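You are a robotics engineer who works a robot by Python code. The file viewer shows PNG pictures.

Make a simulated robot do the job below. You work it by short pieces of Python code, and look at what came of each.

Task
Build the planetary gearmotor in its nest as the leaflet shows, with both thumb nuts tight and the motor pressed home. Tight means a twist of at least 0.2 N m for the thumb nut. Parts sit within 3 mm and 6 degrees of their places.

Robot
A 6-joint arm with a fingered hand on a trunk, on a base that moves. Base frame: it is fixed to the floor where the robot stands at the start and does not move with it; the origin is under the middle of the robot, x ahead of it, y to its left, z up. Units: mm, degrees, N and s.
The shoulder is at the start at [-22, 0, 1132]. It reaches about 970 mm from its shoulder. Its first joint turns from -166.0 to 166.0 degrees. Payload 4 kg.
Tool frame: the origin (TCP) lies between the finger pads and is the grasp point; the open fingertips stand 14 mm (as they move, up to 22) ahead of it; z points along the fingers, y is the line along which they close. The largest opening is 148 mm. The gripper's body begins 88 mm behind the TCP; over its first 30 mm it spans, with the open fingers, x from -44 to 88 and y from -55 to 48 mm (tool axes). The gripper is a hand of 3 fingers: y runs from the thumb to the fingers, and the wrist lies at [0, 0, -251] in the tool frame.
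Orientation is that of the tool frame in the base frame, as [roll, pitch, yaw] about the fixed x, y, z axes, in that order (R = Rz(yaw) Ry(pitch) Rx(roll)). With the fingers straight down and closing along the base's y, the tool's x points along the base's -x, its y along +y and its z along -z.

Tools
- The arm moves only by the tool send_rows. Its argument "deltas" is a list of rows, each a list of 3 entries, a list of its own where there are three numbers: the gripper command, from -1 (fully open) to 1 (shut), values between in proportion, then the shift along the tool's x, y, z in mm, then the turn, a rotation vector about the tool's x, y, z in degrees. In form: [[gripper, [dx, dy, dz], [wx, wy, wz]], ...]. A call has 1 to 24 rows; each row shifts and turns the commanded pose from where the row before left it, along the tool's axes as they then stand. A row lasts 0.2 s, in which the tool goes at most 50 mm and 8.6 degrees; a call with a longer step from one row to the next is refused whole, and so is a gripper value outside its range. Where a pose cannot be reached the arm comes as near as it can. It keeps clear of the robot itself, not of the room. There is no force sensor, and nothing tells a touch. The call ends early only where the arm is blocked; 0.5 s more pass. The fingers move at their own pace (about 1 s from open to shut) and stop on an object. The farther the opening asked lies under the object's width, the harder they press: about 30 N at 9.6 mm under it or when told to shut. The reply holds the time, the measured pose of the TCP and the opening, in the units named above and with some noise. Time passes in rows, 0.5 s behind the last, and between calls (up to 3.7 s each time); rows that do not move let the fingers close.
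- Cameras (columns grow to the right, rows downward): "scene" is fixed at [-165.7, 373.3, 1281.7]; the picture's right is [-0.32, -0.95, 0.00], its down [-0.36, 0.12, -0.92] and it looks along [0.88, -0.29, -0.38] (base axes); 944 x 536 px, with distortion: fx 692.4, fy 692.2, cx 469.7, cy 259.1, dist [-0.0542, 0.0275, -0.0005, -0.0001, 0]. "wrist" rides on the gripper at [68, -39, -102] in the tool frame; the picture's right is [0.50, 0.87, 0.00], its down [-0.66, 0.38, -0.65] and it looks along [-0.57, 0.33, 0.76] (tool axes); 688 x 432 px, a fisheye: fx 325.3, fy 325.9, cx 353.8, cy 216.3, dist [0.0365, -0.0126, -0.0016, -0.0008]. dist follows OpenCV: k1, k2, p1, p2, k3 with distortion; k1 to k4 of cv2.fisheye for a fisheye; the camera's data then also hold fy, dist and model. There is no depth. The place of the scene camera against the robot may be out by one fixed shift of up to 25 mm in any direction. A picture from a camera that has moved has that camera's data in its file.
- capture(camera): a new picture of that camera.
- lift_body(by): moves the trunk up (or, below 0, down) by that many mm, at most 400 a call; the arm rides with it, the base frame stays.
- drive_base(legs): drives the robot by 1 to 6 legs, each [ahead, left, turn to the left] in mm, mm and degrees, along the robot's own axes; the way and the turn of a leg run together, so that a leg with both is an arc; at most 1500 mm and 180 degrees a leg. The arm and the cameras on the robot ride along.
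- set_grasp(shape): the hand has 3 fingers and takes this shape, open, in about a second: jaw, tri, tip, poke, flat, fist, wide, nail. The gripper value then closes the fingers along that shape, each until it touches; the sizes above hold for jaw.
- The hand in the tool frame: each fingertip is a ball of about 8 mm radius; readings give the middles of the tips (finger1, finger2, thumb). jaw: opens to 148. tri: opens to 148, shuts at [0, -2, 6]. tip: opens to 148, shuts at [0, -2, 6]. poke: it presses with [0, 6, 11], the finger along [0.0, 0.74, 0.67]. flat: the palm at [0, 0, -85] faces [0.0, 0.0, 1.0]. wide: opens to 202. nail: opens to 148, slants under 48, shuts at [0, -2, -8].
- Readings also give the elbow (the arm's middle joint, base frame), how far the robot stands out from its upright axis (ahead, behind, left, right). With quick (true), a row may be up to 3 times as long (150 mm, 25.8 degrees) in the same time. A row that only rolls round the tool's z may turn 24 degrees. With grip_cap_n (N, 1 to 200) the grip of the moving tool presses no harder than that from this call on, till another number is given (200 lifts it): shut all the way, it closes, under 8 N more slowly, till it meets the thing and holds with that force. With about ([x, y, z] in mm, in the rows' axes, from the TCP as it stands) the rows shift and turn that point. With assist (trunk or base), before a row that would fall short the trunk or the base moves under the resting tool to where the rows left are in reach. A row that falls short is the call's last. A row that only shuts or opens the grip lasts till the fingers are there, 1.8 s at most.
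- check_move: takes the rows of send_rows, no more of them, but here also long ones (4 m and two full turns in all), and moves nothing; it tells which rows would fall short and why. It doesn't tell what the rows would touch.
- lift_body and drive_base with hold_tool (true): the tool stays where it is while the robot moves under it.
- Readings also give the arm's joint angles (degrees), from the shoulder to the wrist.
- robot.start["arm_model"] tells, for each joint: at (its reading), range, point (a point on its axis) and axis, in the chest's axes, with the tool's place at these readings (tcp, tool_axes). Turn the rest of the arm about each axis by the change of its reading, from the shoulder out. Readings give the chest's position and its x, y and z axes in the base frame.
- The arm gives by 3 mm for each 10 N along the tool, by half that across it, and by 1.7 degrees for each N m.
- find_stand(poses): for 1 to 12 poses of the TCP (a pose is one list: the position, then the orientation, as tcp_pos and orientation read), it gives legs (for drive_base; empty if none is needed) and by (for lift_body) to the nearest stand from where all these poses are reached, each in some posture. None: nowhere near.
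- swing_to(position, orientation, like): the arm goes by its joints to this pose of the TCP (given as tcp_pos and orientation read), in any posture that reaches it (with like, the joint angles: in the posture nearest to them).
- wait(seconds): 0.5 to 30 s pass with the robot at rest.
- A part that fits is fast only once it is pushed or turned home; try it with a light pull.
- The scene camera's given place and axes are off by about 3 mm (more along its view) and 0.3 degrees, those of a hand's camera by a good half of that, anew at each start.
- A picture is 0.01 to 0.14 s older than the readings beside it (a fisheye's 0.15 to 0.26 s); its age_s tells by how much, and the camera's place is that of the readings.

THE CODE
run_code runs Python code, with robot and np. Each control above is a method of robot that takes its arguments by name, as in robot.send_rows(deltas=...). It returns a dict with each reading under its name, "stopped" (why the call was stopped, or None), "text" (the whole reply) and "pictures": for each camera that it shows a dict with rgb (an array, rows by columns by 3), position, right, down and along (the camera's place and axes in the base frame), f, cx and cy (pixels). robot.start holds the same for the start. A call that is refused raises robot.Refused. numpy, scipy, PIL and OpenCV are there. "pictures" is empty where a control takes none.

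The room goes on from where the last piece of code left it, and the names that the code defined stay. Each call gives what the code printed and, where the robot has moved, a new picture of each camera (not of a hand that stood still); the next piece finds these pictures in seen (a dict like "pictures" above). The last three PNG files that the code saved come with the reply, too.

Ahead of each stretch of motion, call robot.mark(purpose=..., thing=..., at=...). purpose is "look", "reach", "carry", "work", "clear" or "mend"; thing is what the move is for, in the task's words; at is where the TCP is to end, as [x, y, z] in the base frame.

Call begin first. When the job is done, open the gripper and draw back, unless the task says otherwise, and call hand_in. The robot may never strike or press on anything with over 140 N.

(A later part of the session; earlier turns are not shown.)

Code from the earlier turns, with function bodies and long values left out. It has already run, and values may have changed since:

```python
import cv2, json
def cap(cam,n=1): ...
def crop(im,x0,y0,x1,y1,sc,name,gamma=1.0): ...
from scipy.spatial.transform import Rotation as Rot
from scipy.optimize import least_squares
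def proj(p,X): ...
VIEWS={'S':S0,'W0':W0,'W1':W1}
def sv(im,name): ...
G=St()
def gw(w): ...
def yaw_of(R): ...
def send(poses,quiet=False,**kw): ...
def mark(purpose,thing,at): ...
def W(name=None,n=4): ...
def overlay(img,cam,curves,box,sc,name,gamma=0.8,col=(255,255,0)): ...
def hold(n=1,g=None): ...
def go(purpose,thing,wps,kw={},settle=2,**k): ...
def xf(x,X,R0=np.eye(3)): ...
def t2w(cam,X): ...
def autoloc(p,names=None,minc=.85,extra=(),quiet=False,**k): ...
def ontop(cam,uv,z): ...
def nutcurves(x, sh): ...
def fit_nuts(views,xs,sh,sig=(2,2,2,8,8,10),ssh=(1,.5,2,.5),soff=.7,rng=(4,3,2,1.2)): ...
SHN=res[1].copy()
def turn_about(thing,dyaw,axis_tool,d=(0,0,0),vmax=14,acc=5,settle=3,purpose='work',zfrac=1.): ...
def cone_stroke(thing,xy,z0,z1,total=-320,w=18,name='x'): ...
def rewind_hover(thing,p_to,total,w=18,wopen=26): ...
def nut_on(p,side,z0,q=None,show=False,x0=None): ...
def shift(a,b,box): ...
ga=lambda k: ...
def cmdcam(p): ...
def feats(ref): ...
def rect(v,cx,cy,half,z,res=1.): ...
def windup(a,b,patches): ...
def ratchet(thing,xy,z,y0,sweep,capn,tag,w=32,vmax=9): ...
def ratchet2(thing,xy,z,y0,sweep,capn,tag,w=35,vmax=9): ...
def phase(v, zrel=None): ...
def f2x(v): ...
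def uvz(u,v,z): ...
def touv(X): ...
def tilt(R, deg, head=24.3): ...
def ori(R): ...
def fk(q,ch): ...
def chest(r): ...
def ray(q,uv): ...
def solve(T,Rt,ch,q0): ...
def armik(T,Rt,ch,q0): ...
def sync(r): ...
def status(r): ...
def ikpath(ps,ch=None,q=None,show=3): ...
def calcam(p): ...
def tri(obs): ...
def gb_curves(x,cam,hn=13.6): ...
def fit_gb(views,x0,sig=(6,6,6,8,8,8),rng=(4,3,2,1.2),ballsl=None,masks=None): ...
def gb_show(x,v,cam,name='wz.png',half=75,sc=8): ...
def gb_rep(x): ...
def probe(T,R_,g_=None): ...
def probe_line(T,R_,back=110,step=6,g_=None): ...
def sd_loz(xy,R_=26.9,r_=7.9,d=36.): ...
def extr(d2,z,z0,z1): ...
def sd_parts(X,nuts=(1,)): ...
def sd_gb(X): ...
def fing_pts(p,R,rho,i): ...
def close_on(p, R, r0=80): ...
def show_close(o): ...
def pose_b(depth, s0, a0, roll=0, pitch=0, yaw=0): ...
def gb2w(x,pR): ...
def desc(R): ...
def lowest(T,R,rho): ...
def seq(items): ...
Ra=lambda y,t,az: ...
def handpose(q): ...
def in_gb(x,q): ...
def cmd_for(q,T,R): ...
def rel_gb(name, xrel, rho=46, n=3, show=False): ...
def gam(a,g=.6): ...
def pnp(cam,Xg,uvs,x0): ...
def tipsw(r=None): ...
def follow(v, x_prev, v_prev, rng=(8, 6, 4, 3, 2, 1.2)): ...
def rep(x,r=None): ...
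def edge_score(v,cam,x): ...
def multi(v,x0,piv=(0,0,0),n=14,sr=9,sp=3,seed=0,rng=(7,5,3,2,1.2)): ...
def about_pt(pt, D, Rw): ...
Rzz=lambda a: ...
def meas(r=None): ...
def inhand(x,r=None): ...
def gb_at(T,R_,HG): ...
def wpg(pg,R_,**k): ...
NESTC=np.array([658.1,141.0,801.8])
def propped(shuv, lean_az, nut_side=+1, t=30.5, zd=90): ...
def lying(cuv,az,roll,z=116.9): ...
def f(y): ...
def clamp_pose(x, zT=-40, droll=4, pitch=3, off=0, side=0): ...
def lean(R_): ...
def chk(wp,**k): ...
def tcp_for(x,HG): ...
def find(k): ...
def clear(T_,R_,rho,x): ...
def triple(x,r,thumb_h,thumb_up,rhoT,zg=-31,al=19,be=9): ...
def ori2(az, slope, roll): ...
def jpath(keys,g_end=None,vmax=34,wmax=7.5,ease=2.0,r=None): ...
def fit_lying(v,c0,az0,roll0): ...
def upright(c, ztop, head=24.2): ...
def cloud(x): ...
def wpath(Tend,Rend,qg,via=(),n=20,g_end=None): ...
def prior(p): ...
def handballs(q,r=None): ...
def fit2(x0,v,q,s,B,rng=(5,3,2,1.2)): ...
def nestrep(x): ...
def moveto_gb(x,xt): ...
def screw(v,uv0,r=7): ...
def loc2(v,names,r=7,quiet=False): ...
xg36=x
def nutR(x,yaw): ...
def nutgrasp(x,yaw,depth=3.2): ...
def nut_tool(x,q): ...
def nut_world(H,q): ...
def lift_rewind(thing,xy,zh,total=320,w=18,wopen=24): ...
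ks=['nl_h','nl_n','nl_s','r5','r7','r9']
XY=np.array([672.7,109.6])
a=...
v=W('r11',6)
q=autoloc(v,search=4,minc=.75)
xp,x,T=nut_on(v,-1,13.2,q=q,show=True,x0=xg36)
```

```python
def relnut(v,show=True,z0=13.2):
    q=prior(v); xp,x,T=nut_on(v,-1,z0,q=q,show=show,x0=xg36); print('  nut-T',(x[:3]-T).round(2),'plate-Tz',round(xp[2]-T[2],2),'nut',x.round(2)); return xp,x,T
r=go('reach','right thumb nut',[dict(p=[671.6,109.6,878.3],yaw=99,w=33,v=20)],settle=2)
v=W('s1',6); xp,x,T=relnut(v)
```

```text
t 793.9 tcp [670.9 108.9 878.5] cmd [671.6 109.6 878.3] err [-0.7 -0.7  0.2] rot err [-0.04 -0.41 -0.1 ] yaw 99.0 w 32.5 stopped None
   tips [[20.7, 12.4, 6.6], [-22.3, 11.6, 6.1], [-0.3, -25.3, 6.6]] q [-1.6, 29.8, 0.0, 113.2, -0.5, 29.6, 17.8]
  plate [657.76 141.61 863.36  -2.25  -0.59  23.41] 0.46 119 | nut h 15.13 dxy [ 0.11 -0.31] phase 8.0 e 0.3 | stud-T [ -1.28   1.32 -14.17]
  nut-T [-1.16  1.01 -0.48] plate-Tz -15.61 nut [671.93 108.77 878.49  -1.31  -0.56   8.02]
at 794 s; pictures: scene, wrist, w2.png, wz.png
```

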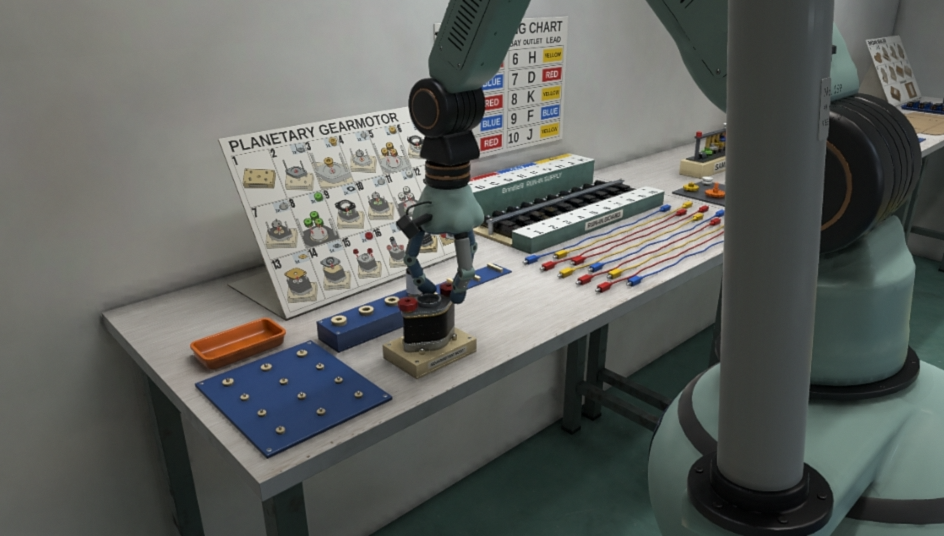

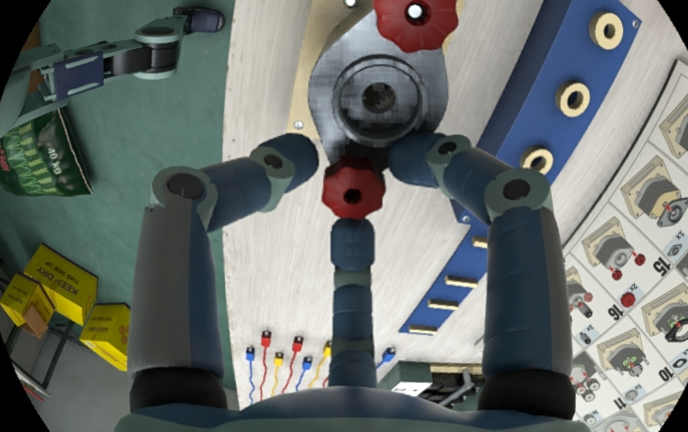

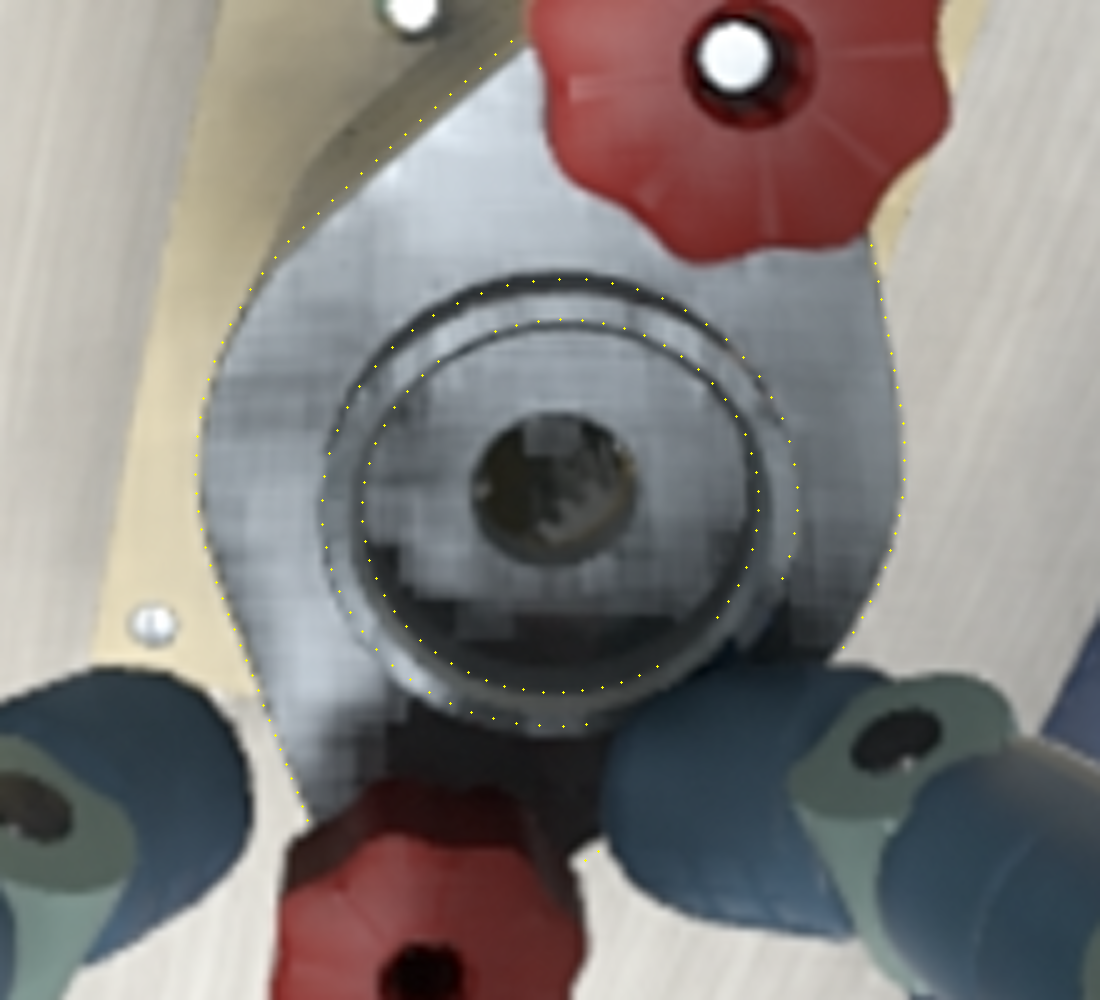

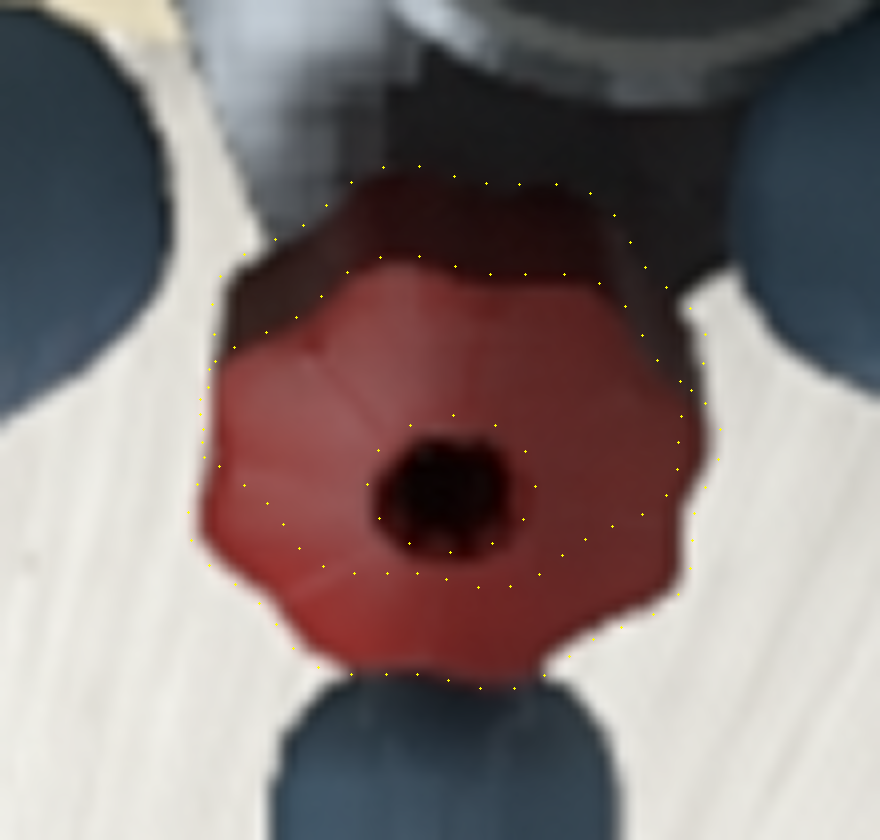

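```python
def gray(v): return np.clip(v['f32'].mean(2),0,255)
def twist(a,b,show=False):
    # turn of the hand about the vertical between two pictures at one commanded pose, from the still background
    va,vb=VIEWS[a],VIEWS[b]; q=cmdcam(va); A,B=gray(va),gray(vb); B=B*A.mean()/B.mean()
    m=np.zeros(A.shape,np.uint8); m[8:-8,45:-45]=1
    m[125:,135:570]=0; m[375:,105:600]=0
    gb=proj(q,xf(xg36,[[x_,y_,z_] for x_ in(-32,32) for y_ in(-52,52) for z_ in (-60,14)])); cv2.fillConvexPoly(m,cv2.convexHull(np.clip(gb,-2000,2000).astype(np.int32)),0)
    A8,B8=np.clip(A,0,255).astype(np.uint8),np.clip(B,0,255).astype(np.uint8)
    pts=cv2.goodFeaturesToTrack(A8,250,.02,6,mask=m)
    p2,st,er=cv2.calcOpticalFlowPyrLK(A8,B8,pts,None,winSize=(15,15),maxLevel=2,criteria=(3,50,.001))
    pts,p2=pts[st[:,0]==1,0],p2[st[:,0]==1,0]
    X=np.array([ontop(q,u,790) for u in pts]); rel=(X[:,:2]-NESTC[:2])@np.array([np.cos(np.radians(24.3)),np.sin(np.radians(24.3))])
    off=rel<-75
    X[off]=np.array([ontop(q,u,100) for u in pts[off]]).reshape(-1,3)
    ok=np.array([(ray(q,u)[2]<-.15) if np.ndim(ray(q,u))==1 else True for u in pts]); X,p2,pts=X[ok],p2[ok],pts[ok]
    T=va['cmd'][0]
    def f(y):
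        R_=Rot.from_rotvec(np.radians(y[3:])).as_matrix(); return (proj(q,(X-T-y[:3])@R_+T)-p2).ravel()
    s=least_squares(f,np.zeros(6),loss='soft_l1',f_scale=.15)
    if show: print('   shift',s.x[:3].round(2),'rot',s.x[3:].round(3),'n',len(X),'med',np.median(abs(s.fun)).round(3))
    return s.x[5]
def nutphase(v,z=875.5):
    q=cmdcam(v); best=None
    im=v['f32']; sub=im[172:216,334:374]; d=np.clip(22-sub.max(2),0,None); yy,xx=np.mgrid[172:216,334:374]; c=ontop(q,((d*xx).sum()/d.sum(),(d*yy).sum()/d.sum()),z)
    for ph in (0,11,22,33):
        try: res=fit_nuts([(im,q)],np.r_[c,0,0,ph][None],SHN,sig=(.6,.6,.5,.5,.5,12),ssh=(.02,.02,.05,.1),soff=.01,rng=(4,3,2,1.2))
        except ValueError: continue
        if best is None or res[3]<best[3]: best=res
    x=best[0][0]; u=proj(q,x[None,:3])[0].astype(int)
    overlay(im,q,[c_[::2] for c_ in nutcurves(x,SHN)[0]],(u[0]-55,u[1]-60,u[0]+55,u[1]+45),8,'wz.png')
    print('  phase',round(x[5]%45,1),'e',round(best[3],2),'px',proj(q,x[None,:3])[0].round(1)); return x
def pair(ks,box=(270,70,440,260),s=3.4,name='t.png'):
    a=[cv2.resize(np.clip(VIEWS[k]['f32'][box[1]:box[3],box[0]:box[2]],0,255),None,fx=s,fy=s,interpolation=cv2.INTER_LANCZOS4) for k in ks]
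    sv((255*(np.clip(np.hstack(a),0,255)/255)**.7).astype(np.uint8),name)
print(twist('r7','r9',True)); x=nutphase(VIEWS['s1'])
mark('work','right thumb nut',G.p); r=send(hold(1,gw(18)),grip_cap_n=200)
r=turn_about('right thumb nut',-27,(0,-.5),vmax=9,acc=4,settle=1)
v=W('s2',3); x=nutphase(v); pair(['s1','s2'])
```

```text
shift [ 0.17 -0.19 -0.89] rot [ 0.04  0.03 -0.09] n 93 med 0.096
-0.09063561797570686
  phase 8.7 e 0.3 px [352.9 194.1]
t 795.0 tcp [670.7 107.5 876. ] cmd [671.6 109.6 878.3] err [-0.9 -2.1 -2.3] rot err [ 0.03 -0.2  -0.2 ] yaw 99.0 w 23.1 stopped None
   tips [[15.1, 8.6, 5.4], [-15.6, 9.4, 4.5], [-0.2, -16.3, 5.2]] q [-1.6, 29.9, 0.0, 113.2, -0.5, 29.6, 17.8]
t 796.7 tcp [668.8 105.9 878.4] cmd [671.58 109.37 878.3 ] err [-2.78 -3.47  0.1 ] rot err [0.03 0.1  0.7 ] yaw 72.0 w 22.4 stopped None
   tips [[24.2, 9.2, 5.9], [-10.1, -0.2, 1.2], [0.4, -11.9, 4.0]] q [-1.4, 29.7, 0.0, 113.2, -0.2, 30.2, 43.3]
  phase 41.2 e 0.22 px [348.3 193.1]
at 797 s; pictures: scene, wrist, wz.png, t.png
```

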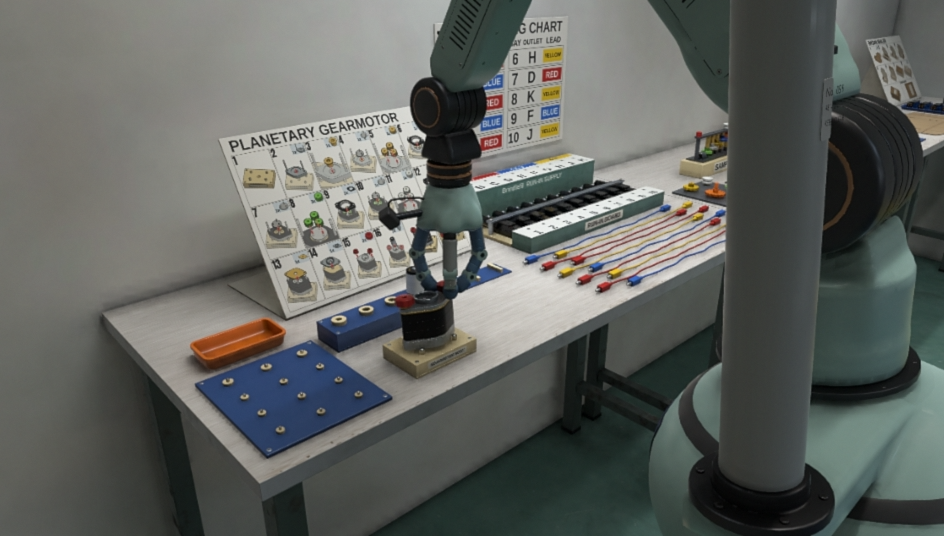

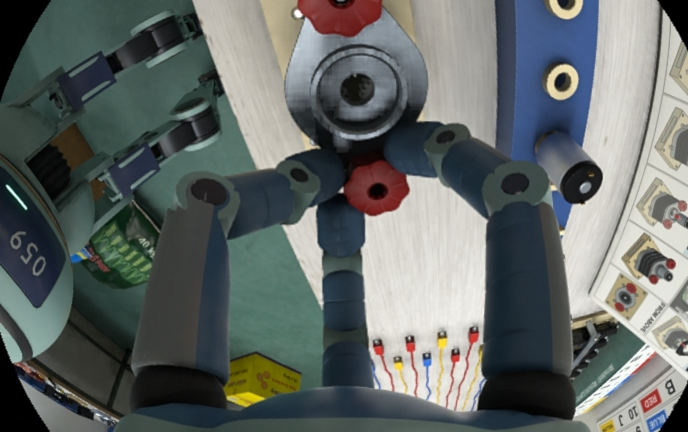

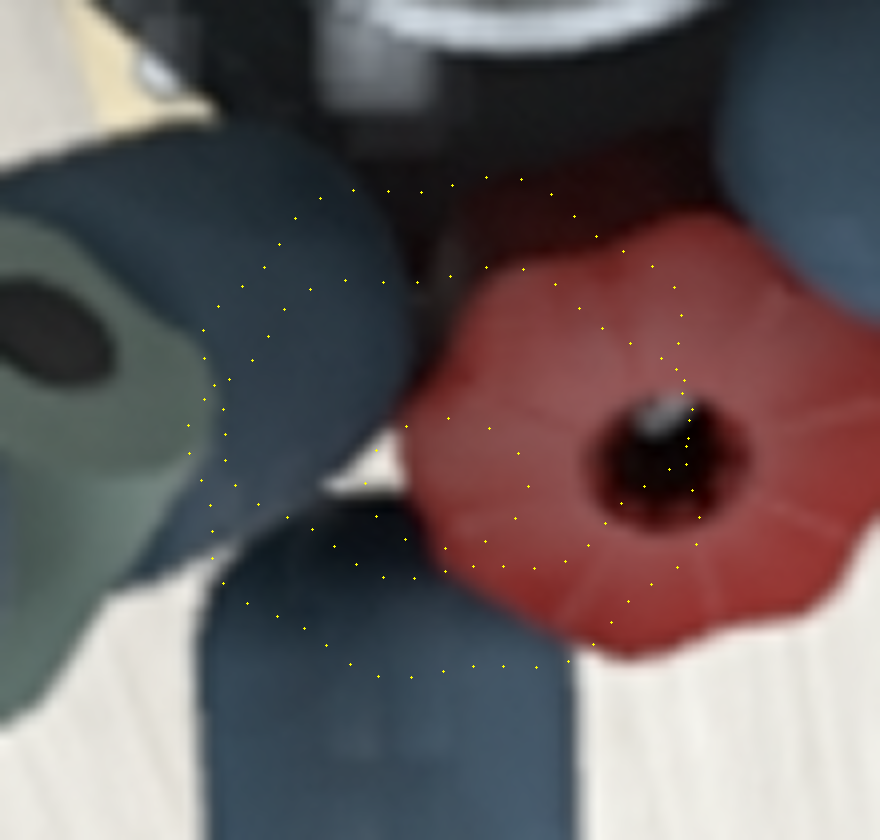

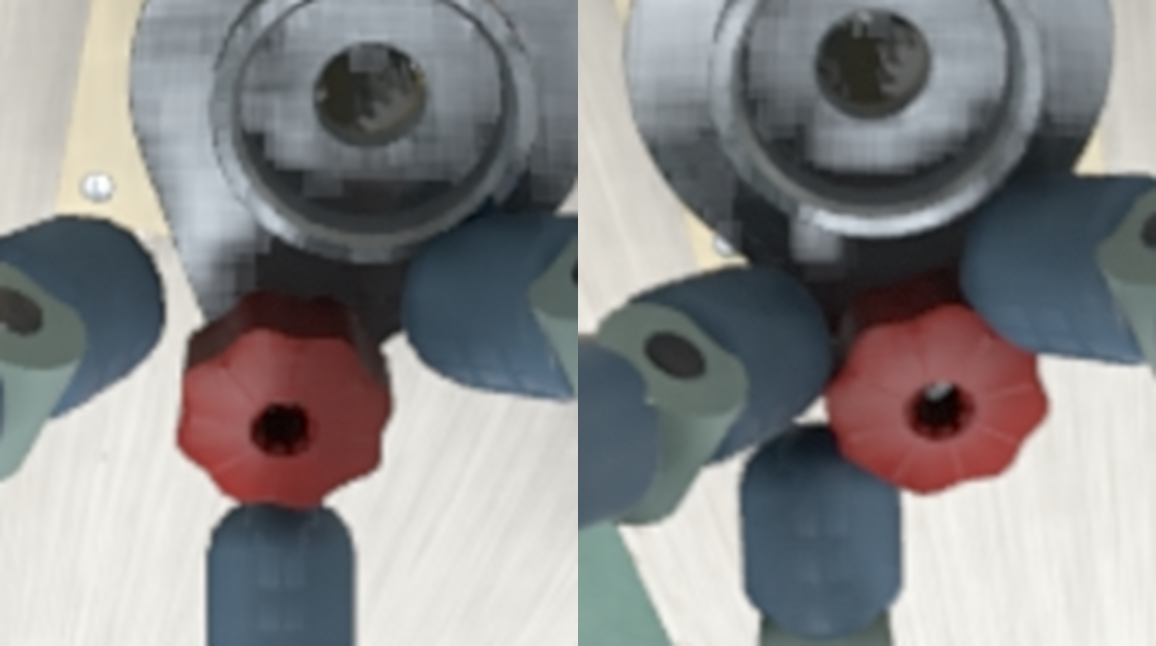

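```python
mark('mend','right thumb nut',G.p); r=send(hold(1,gw(26))+hold(1,gw(34))+hold(2,gw(34)),grip_cap_n=200)
v=W('s3',6); xp,x,T=relnut(v); x=nutphase(v); pair(['s2','s3'])
s=cap('scene',8); crop(s['f32'],375,265,480,375,9,'s.png',.7)
```

```text
t 798.2 tcp [669.8 106.9 876.5] cmd [671.58 109.37 878.3 ] err [-1.78 -2.47 -1.8 ] rot err [-0.    0.32  0.2 ] yaw 72.0 w 34.8 stopped None
   tips [[18.3, 12.6, 5.6], [-13.1, 7.8, 2.5], [0.2, -25.3, 5.4]] q [-1.3, 30.0, 0.0, 113.1, 0.0, 30.0, 43.7]
  plate [658.68 141.44 860.55  -2.58   1.17  22.9 ] 0.45 126 | nut h 15.8 dxy [ 1.7  -0.94] phase 8.3 e 0.33 | stud-T [  1.32   3.68 -15.  ]
  nut-T [ 3.02  2.75 -0.62] plate-Tz -16.42 nut [674.55 108.01 876.36  -2.12   1.64   8.33]
  phase 31.1 e 0.32 px [362.9 192.9]
at 798 s; pictures: scene, wrist, wz.png, t.png, s.png
```

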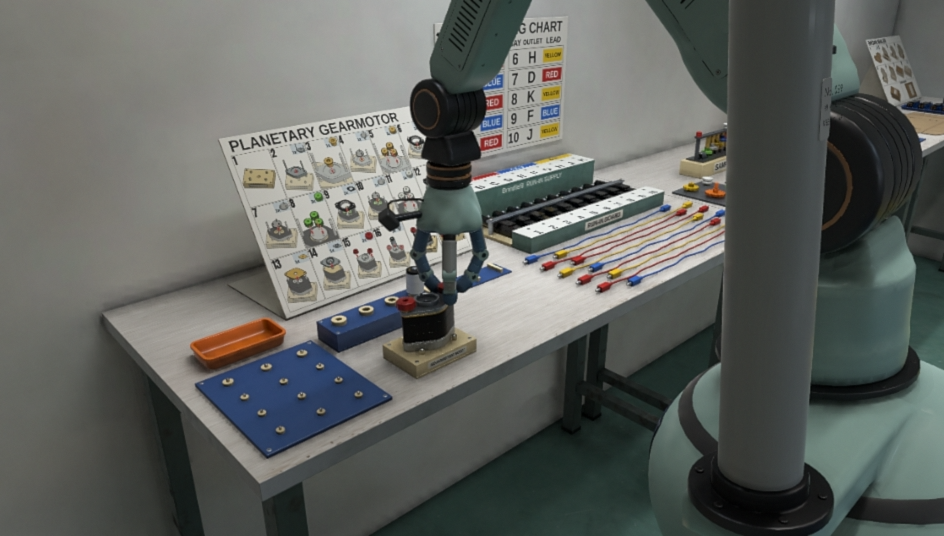

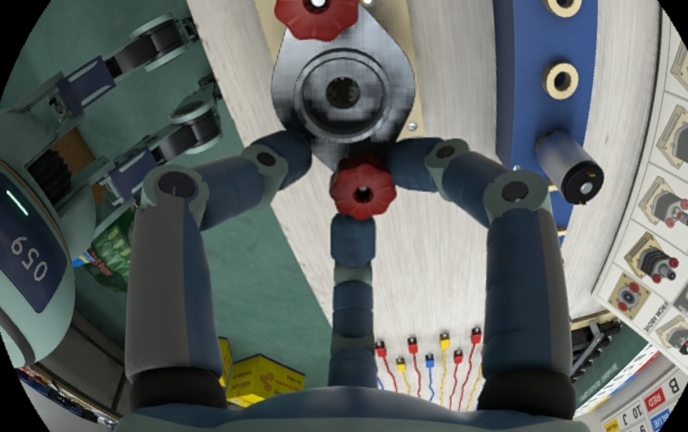

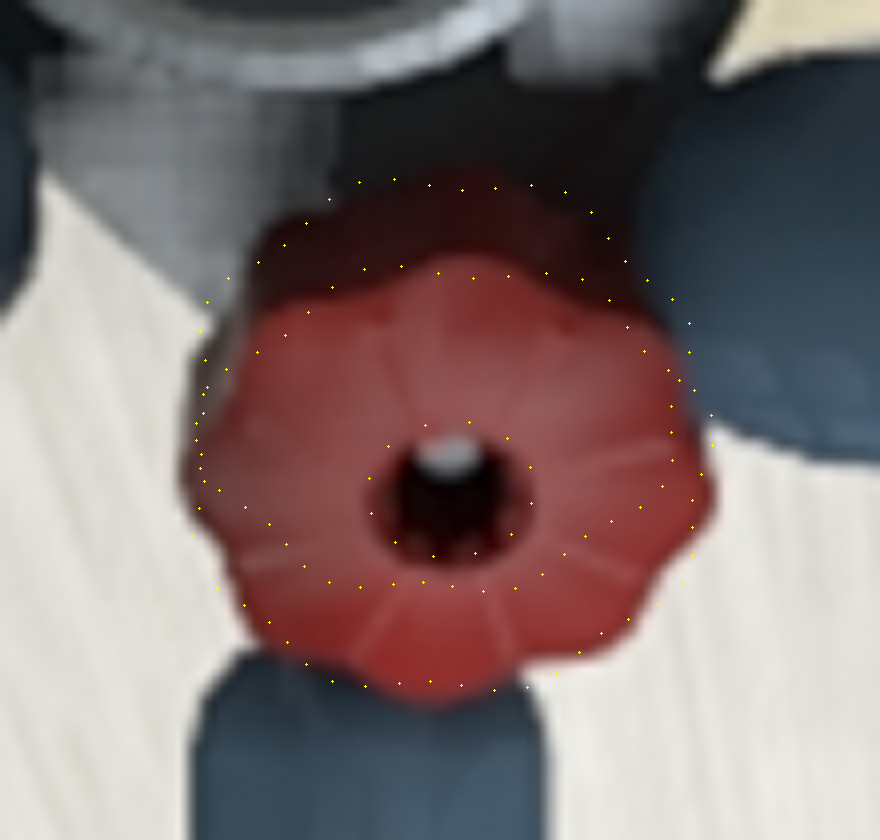

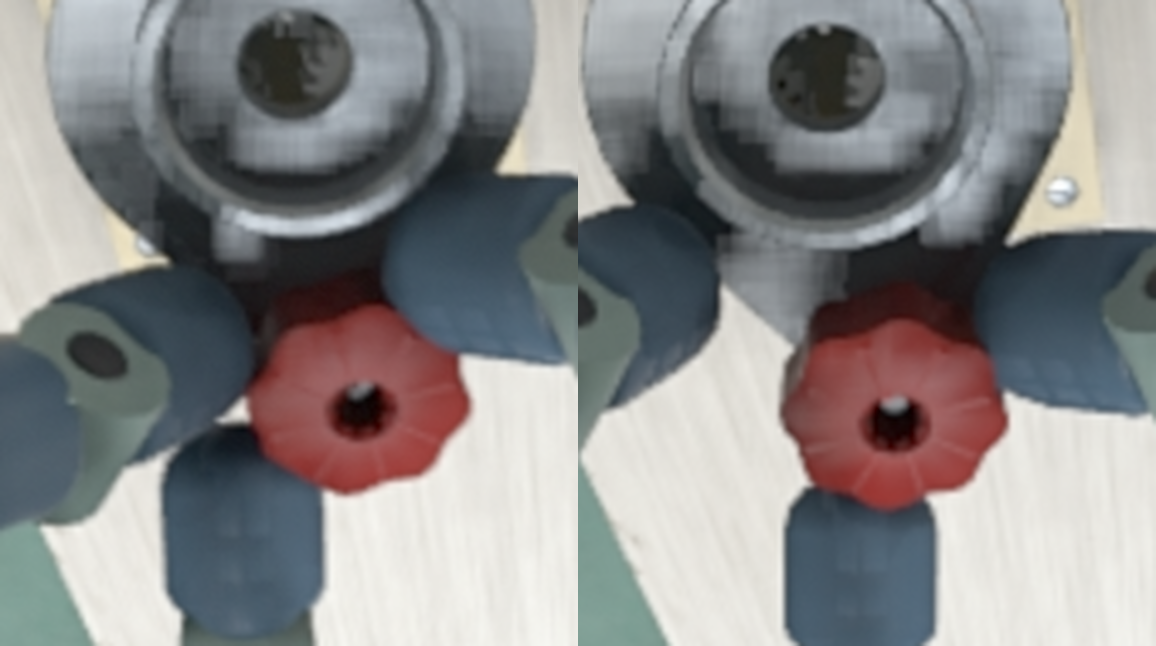

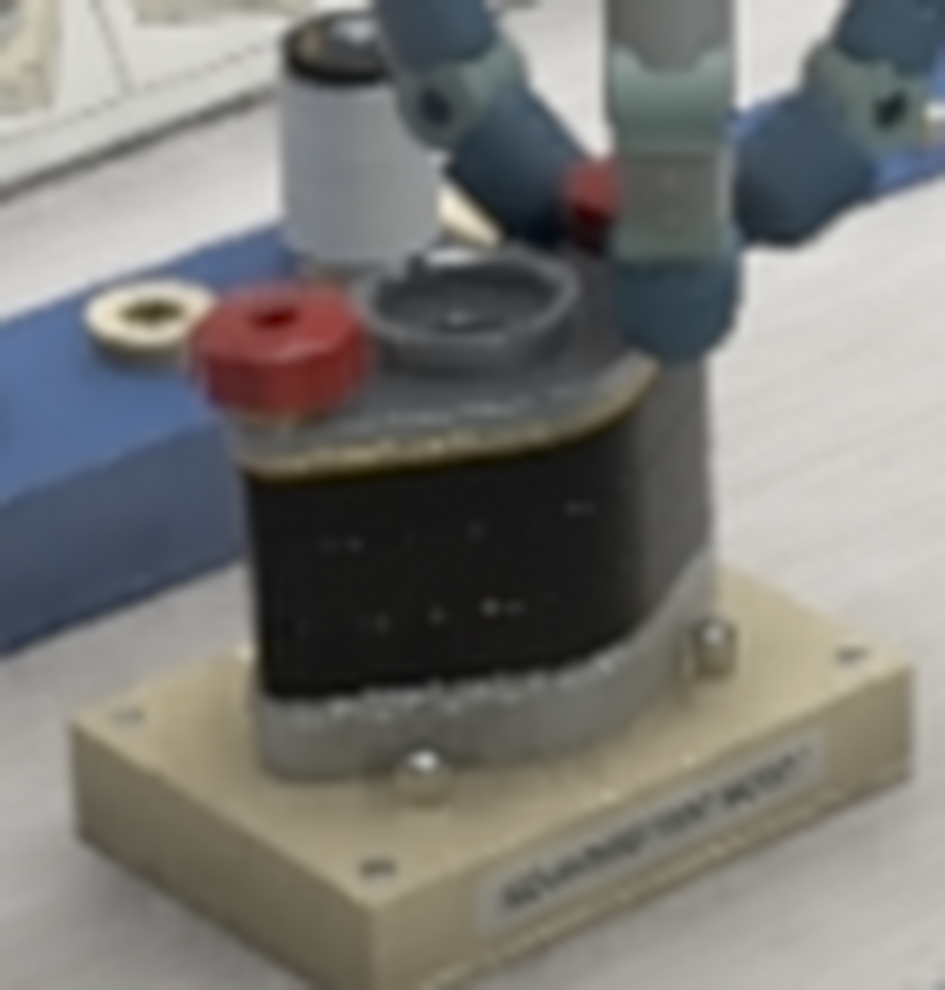

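```python
v=W('s4',6); xp,x,T=relnut(v); print(v['position'],T)
s=cap('scene',8); VIEWS['sc4']=s; crop(s['f32'],375,265,480,375,9,'s.png',.7)
for l in G.log[-4:]: print(l[3]['time'],{k:l[3][k] for k in l[3] if 'tip' in k or 'finger' in k or 'open' in k})
```

```text
plate [658.69 141.44 860.57  -2.59   1.15  22.92] 0.45 127 | nut h 16.95 dxy [ 1.05 -0.09] phase 10.5 e 0.39 | stud-T [  1.33   3.69 -14.98]
  nut-T [2.38 3.6  0.54] plate-Tz -16.41 nut [673.9  108.86 877.52  -1.61   0.99  10.5 ]
[654.8 182.4 978.9] [671.53 105.26 876.98]
793.9 {'fingertips': [[20.7, 12.4, 6.6], [-22.3, 11.6, 6.1], [-0.3, -25.3, 6.6]]}
795.0 {'fingertips': [[15.1, 8.6, 5.4], [-15.6, 9.4, 4.5], [-0.2, -16.3, 5.2]]}
796.7 {'fingertips': [[24.2, 9.2, 5.9], [-10.1, -0.2, 1.2], [0.4, -11.9, 4.0]]}
798.2 {'fingertips': [[18.3, 12.6, 5.6], [-13.1, 7.8, 2.5], [0.2, -25.3, 5.4]]}
at 798 s; pictures: w2.png, wz.png, s.png
```

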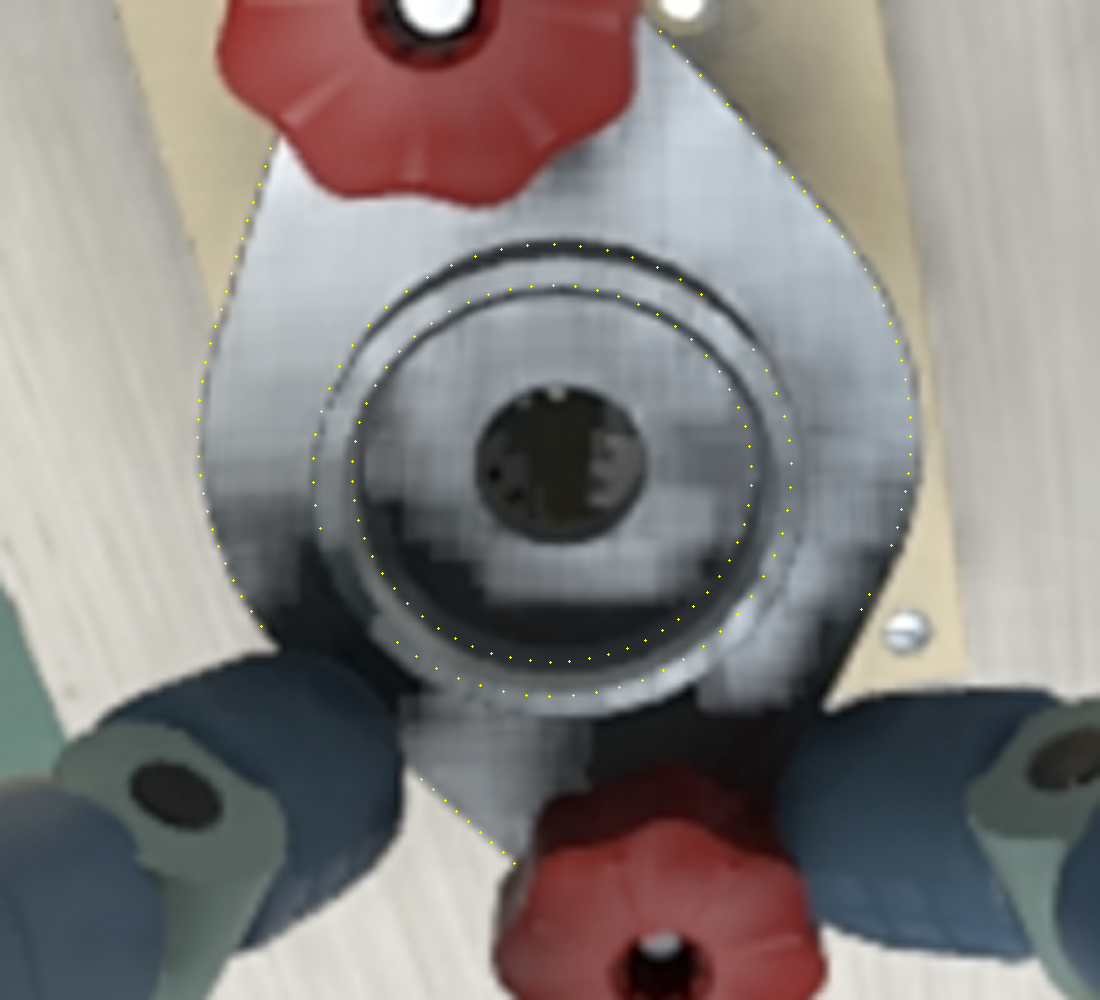

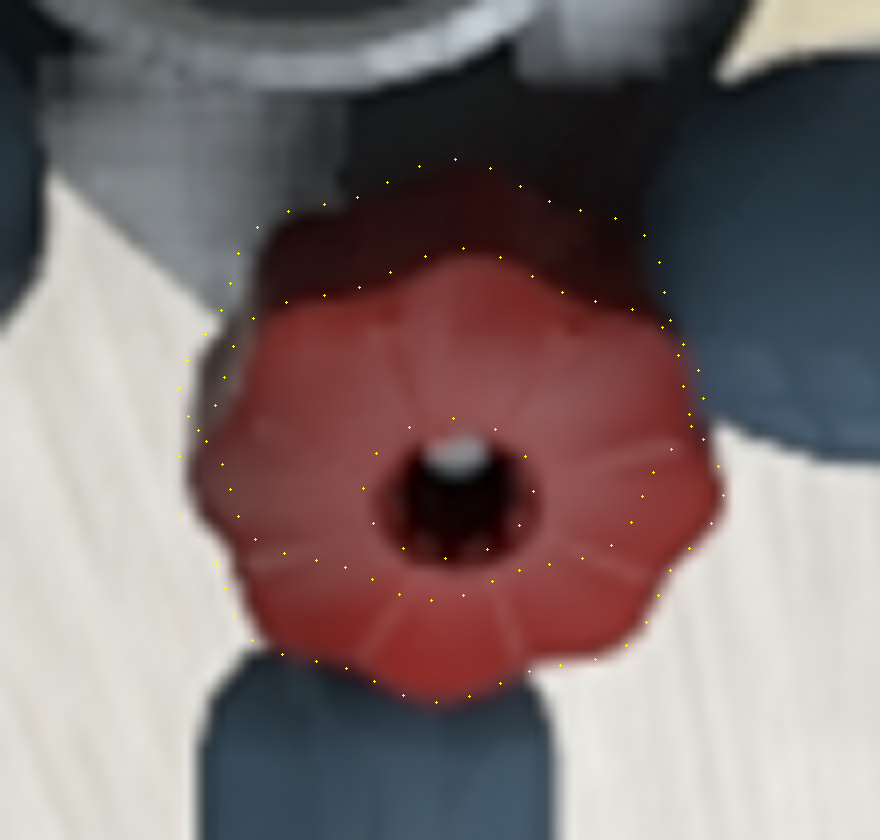

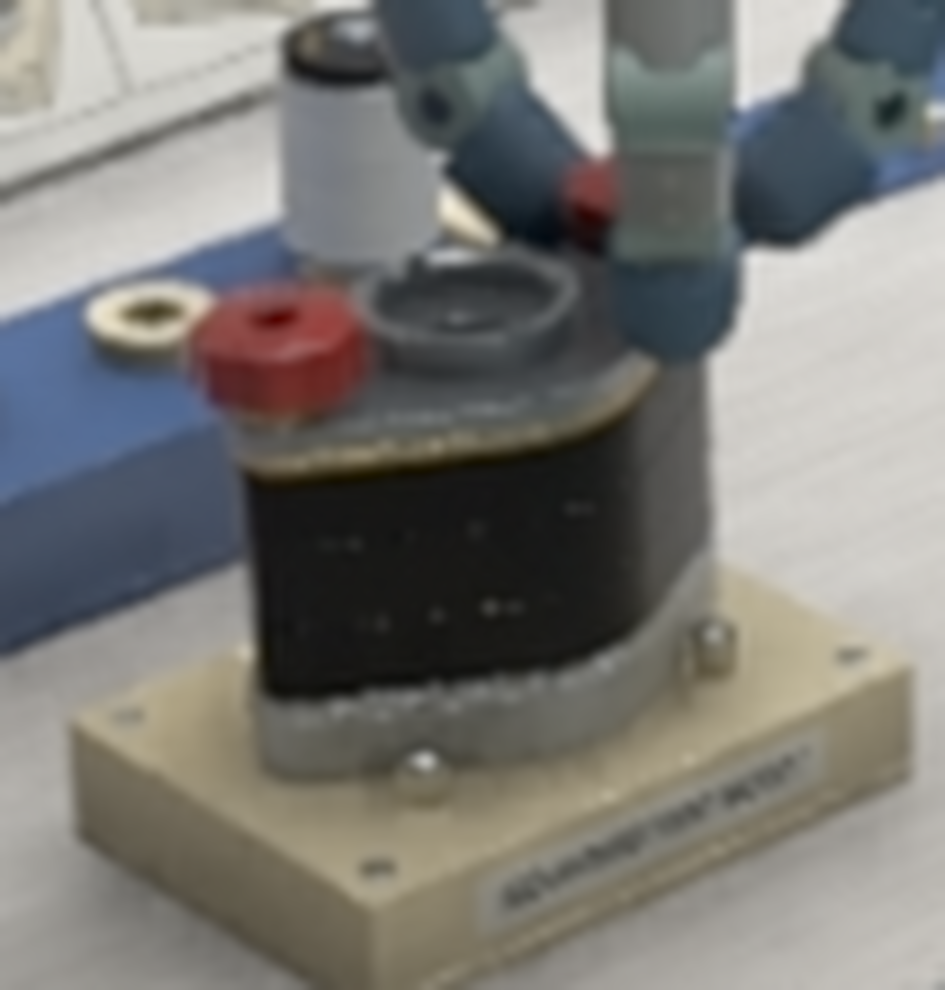

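```python
for a,b in [('r2','r4'),('r2','r6'),('r2','r8'),('r2','r10'),('r8','r10'),('s2','s3'),('s3','s4'),('r3','r5'),('r3','r7'),('r3','r9'),('nl_c','nl_f'),('nl_c','nl_i'),('nl_o','nl_t'),('ra2','rb0'),('rb2','rc0'),('rc2','rd0'),('rc3','rd0')]:
    try: print(a,b,end=' '); twist(a,b,True)
    except Exception as e: print('fail',e)
pair(['r8','r10'],box=(130,110,580,400),s=1.6)
```

```text
r2 r4    shift [-0.48 -0.86  0.59] rot [-0.07  0.3   0.09] n 150 med 0.052
r2 r6    shift [ 0.   -0.08 -1.68] rot [ 0.14 -0.34  0.31] n 150 med 0.062
r2 r8    shift [-0.12 -0.84 -2.48] rot [ 0.19 -0.11  0.21] n 150 med 0.083
r2 r10    shift [ 0.15 -1.85 -2.2 ] rot [ 0.1  -0.19 -0.26] n 150 med 0.099
r8 r10    shift [ 0.27 -0.89  0.29] rot [-0.11 -0.1  -0.48] n 162 med 0.07
s2 s3    shift [ 1.5   0.92 -2.8 ] rot [ 0.2  -0.11 -0.75] n 219 med 0.226
s3 s4    shift [-0.  0.  0.] rot [-0.  0. -0.] n 234 med 0.004
r3 r5    shift [ 0.22 -0.78 -1.22] rot [-0.06 -0.06 -0.19] n 78 med 0.073
r3 r7    shift [-0.36 -0.84 -2.99] rot [-0.21 -0.03 -0.19] n 78 med 0.134
r3 r9    shift [-0.08 -0.98 -3.87] rot [-0.17  0.02 -0.28] n 78 med 0.182
nl_c nl_f    shift [-0.44  0.83 -2.13] rot [-0.08 -0.17 -0.49] n 127 med 0.09
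nl_c nl_i    shift [-0.05 -0.02 -1.34] rot [-0.01 -0.28 -0.56] n 127 med 0.071
nl_o nl_t    shift [ 1.16 -0.29  3.32] rot [-0.15 -0.18 -0.22] n 167 med 0.12
ra2 rb0    shift [-0.14 -0.01  1.11] rot [-0.04 -0.02 -0.14] n 78 med 0.065
rb2 rc0    shift [-0.01 -0.17  0.68] rot [-0.02 -0.01 -0.11] n 71 med 0.045
rc2 rd0    shift [-0.86  0.37  1.36] rot [-0.   -0.11 -1.47] n 76 med 0.13
rc3 rd0    shift [-0.36  0.57  1.2 ] rot [ 0.    0.03 -0.07] n 76 med 0.066
at 798 s; pictures: t.png
```

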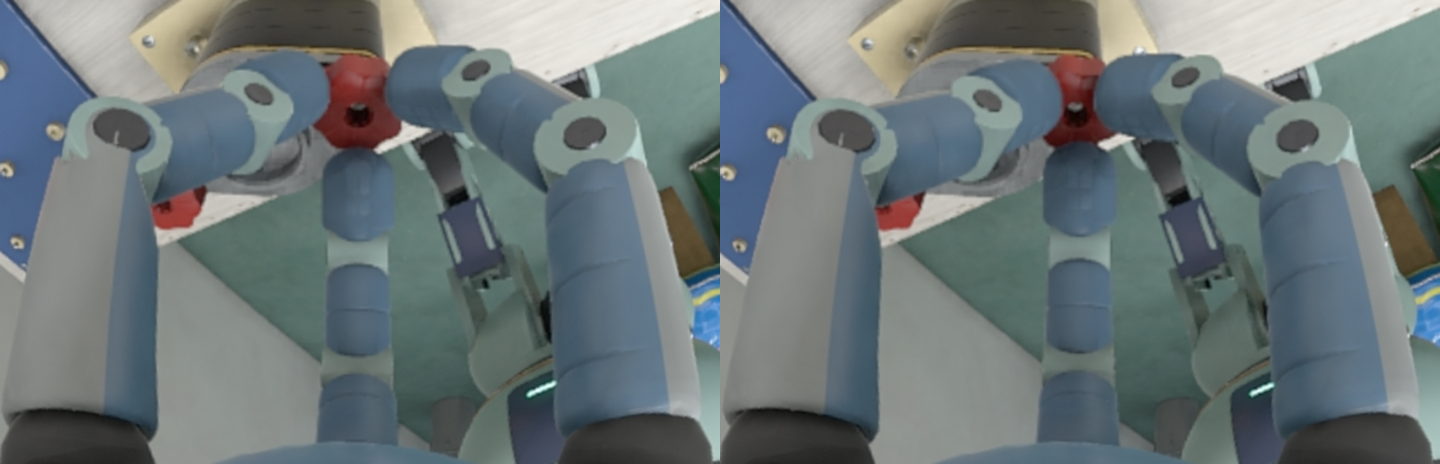

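```python
ks=['rd1','rd2','rd3','re1','re2','re30','rf2','rf3','rf40','rf42','rf5','rf6']
a=[]
for k in ks:
    im=cv2.resize(np.clip(VIEWS[k]['f32'][90:290,255:455],0,255),None,fx=1.9,fy=1.9,interpolation=cv2.INTER_LANCZOS4)
    im=(255*(np.clip(im,0,255)/255)**.7).astype(np.uint8).copy(); cv2.putText(im,k,(5,20),0,.7,(255,255,0),2); cv2.drawMarker(im,(int((353-255)*1.9),int((193-90)*1.9)),(0,255,0),0,10); a.append(im)
sv(np.vstack([np.hstack(a[i:i+4]) for i in (0,4,8)]),'t.png')
for a,b in [('rd2','rd3'),('rd3','re2'),('re2','re30'),('rf3','rf40'),('rf3','rf41'),('rf3','rf42'),('rf5','rf6')]:
    try: print(a,b,end=' '); twist(a,b,True)
    except Exception as e: print('fail',e)
for i in range(300,323): l=G.log[i]; print(i,l[3]['time'],round(yaw_of(l[1])),l[3]['orientation'],l[3]['tcp_pos'],l[3]['fingertips'],l[3].get('opening_mm',l[3].get('gripper opening')))
print(G.last.keys())
```

```text
rd2 rd3    shift [-0.28  0.01  0.02] rot [ 0.02 -0.01 -0.09] n 82 med 0.042
rd3 re2    shift [-0.14  0.46  1.07] rot [ 0.03  0.03 -0.23] n 79 med 0.048
re2 re30    shift [ 0.93 -0.06 -0.13] rot [-0.01 -0.01  0.14] n 87 med 0.053
rf3 rf40    shift [ 0.24  0.05 -0.  ] rot [-0.02 -0.01  0.15] n 81 med 0.063
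rf3 rf41    shift [0.49 0.1  0.03] rot [-0.02 -0.02  0.24] n 81 med 0.097
rf3 rf42    shift [0.61 0.19 0.07] rot [-0.03 -0.02  0.26] n 81 med 0.098
rf5 rf6    shift [0.02 0.1  0.21] rot [ 0.01 -0.07  0.04] n 82 med 0.097
300 544.8 33 [179.9, -0.2, 33.4] [641.6, 175.3, 880.5] [[18.7, 7.8, 4.8], [-15.3, 12.8, 4.4], [0.2, -20.5, 5.8]] None
301 546.5 33 [179.9, -0.1, 33.4] [643.2, 174.4, 877.7] [[14.1, 8.5, 3.8], [-13.9, 9.9, 5.2], [0.7, -17.4, 4.6]] None
302 548.2 1 [-179.7, 0.0, 1.9] [641.5, 174.9, 879.9] [[16.9, 4.2, 4.1], [-11.1, 12.9, 4.2], [0.7, -17.4, 4.6]] None
303 548.6 1 [-179.8, 0.0, 1.9] [641.7, 174.6, 880.1] [[14.6, 6.1, 4.4], [-13.9, 11.0, 4.7], [0.7, -17.4, 4.6]] None
304 551.0 32 [-179.9, -0.1, 32.4] [642.3, 174.7, 881.1] [[16.8, 9.1, 4.9], [-18.4, 11.4, 5.9], [0.3, -21.0, 3.6]] None
305 552.4 32 [-179.8, 0.0, 32.4] [642.2, 174.9, 879.8] [[16.3, 9.2, 4.9], [-15.0, 9.1, 4.9], [-0.2, -17.6, 5.0]] None
306 554.2 1 [-179.8, 0.0, 1.8] [642.1, 175.1, 879.7] [[17.4, 4.6, 3.9], [-12.4, 10.8, 3.6], [0.4, -16.6, 4.9]] None
307 555.0 1 [-179.8, 0.1, 1.9] [643.4, 173.7, 879.8] [[14.7, 9.2, 4.3], [-16.5, 8.0, 5.5], [-0.1, -17.0, 4.8]] None
308 556.1 1 [-179.7, -0.3, 1.5] [643.9, 175.1, 885.1] [[-12.1, 9.1, -4.2], [-3.0, -13.9, -1.0], [0.1, 6.8, -2.1]] None
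309 556.8 1 [-179.7, -0.3, 1.4] [643.9, 175.4, 884.1] [[-12.3, 9.0, -2.1], [-3.2, -14.4, -0.3], [0.1, 5.4, -0.4]] None
310 557.7 1 [179.9, -0.1, 1.4] [642.6, 173.2, 896.2] [[-8.6, 8.2, -0.6], [-10.3, -8.1, 5.6], [0.2, 2.6, 2.6]] None
311 558.6 1 [179.9, -0.1, 1.4] [642.6, 173.3, 896.1] [[21.7, 12.3, 5.8], [-22.6, 13.3, 6.5], [-0.2, -26.2, 5.4]] None
312 558.9 1 [179.9, -0.1, 1.4] [642.6, 173.3, 896.1] [[21.7, 12.3, 5.8], [-22.6, 13.3, 6.5], [-0.2, -26.2, 5.4]] None
313 561.0 35 [179.8, -0.2, 35.2] [641.3, 173.2, 880.6] [[21.7, 12.3, 5.8], [-22.6, 13.3, 6.5], [-0.2, -26.2, 5.4]] None
314 561.7 35 [179.8, -0.2, 35.2] [641.1, 173.7, 877.0] [[21.7, 12.3, 5.8], [-22.6, 13.3, 6.5], [-0.2, -26.2, 5.4]] None
315 562.8 35 [179.8, -0.1, 35.2] [641.4, 174.1, 876.6] [[16.2, 9.5, 5.5], [-15.3, 9.4, 5.0], [-0.3, -17.6, 5.2]] None
316 564.5 9 [-180.0, -0.1, 9.7] [641.9, 174.8, 877.2] [[18.1, 6.4, 4.9], [-11.5, 12.7, 5.7], [-0.1, -17.0, 4.8]] None
317 565.2 9 [-180.0, -0.1, 9.8] [642.3, 174.9, 877.2] [[17.4, 7.5, 4.4], [-13.5, 10.9, 5.4], [-0.1, -17.0, 4.8]] None
318 565.8 9 [-180.0, -0.1, 9.8] [642.4, 175.0, 877.2] [[15.4, 8.2, 5.3], [-13.7, 10.9, 4.5], [-0.1, -17.0, 4.8]] None
319 566.3 9 [180.0, 0.0, 10.0] [642.6, 174.2, 877.8] [[15.0, 7.1, 4.2], [-14.7, 10.3, 4.4], [-0.1, -17.0, 4.8]] None
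320 568.0 4 [-179.9, -0.1, 4.3] [642.5, 174.1, 877.8] [[-7.9, 7.8, -2.1], [-9.5, -7.6, 4.9], [0.0, 1.1, 3.6]] None
321 569.1 4 [-179.9, -0.1, 4.4] [642.4, 174.2, 877.9] [[21.9, 11.7, 6.5], [-21.1, 11.4, 5.7], [0.3, -24.0, 5.6]] None
322 569.6 4 [-179.9, -0.1, 4.4] [642.5, 174.2, 877.9] [[21.9, 11.7, 6.5], [-21.1, 11.4, 5.7], [0.3, -24.0, 5.6]] None
dict_keys(['stopped', 'text', 'time', 'tcp_pos', 'orientation', 'width', 'shape', 'fingertips', 'joint angles', 'elbow', "joints allow a turn about the tool's z of", 'trunk travel left (down, up)', 'robot x, y, heading', 'stands out', 'chest position', 'chest axes', 'pictures'])
at 798 s; pictures: t.png
```

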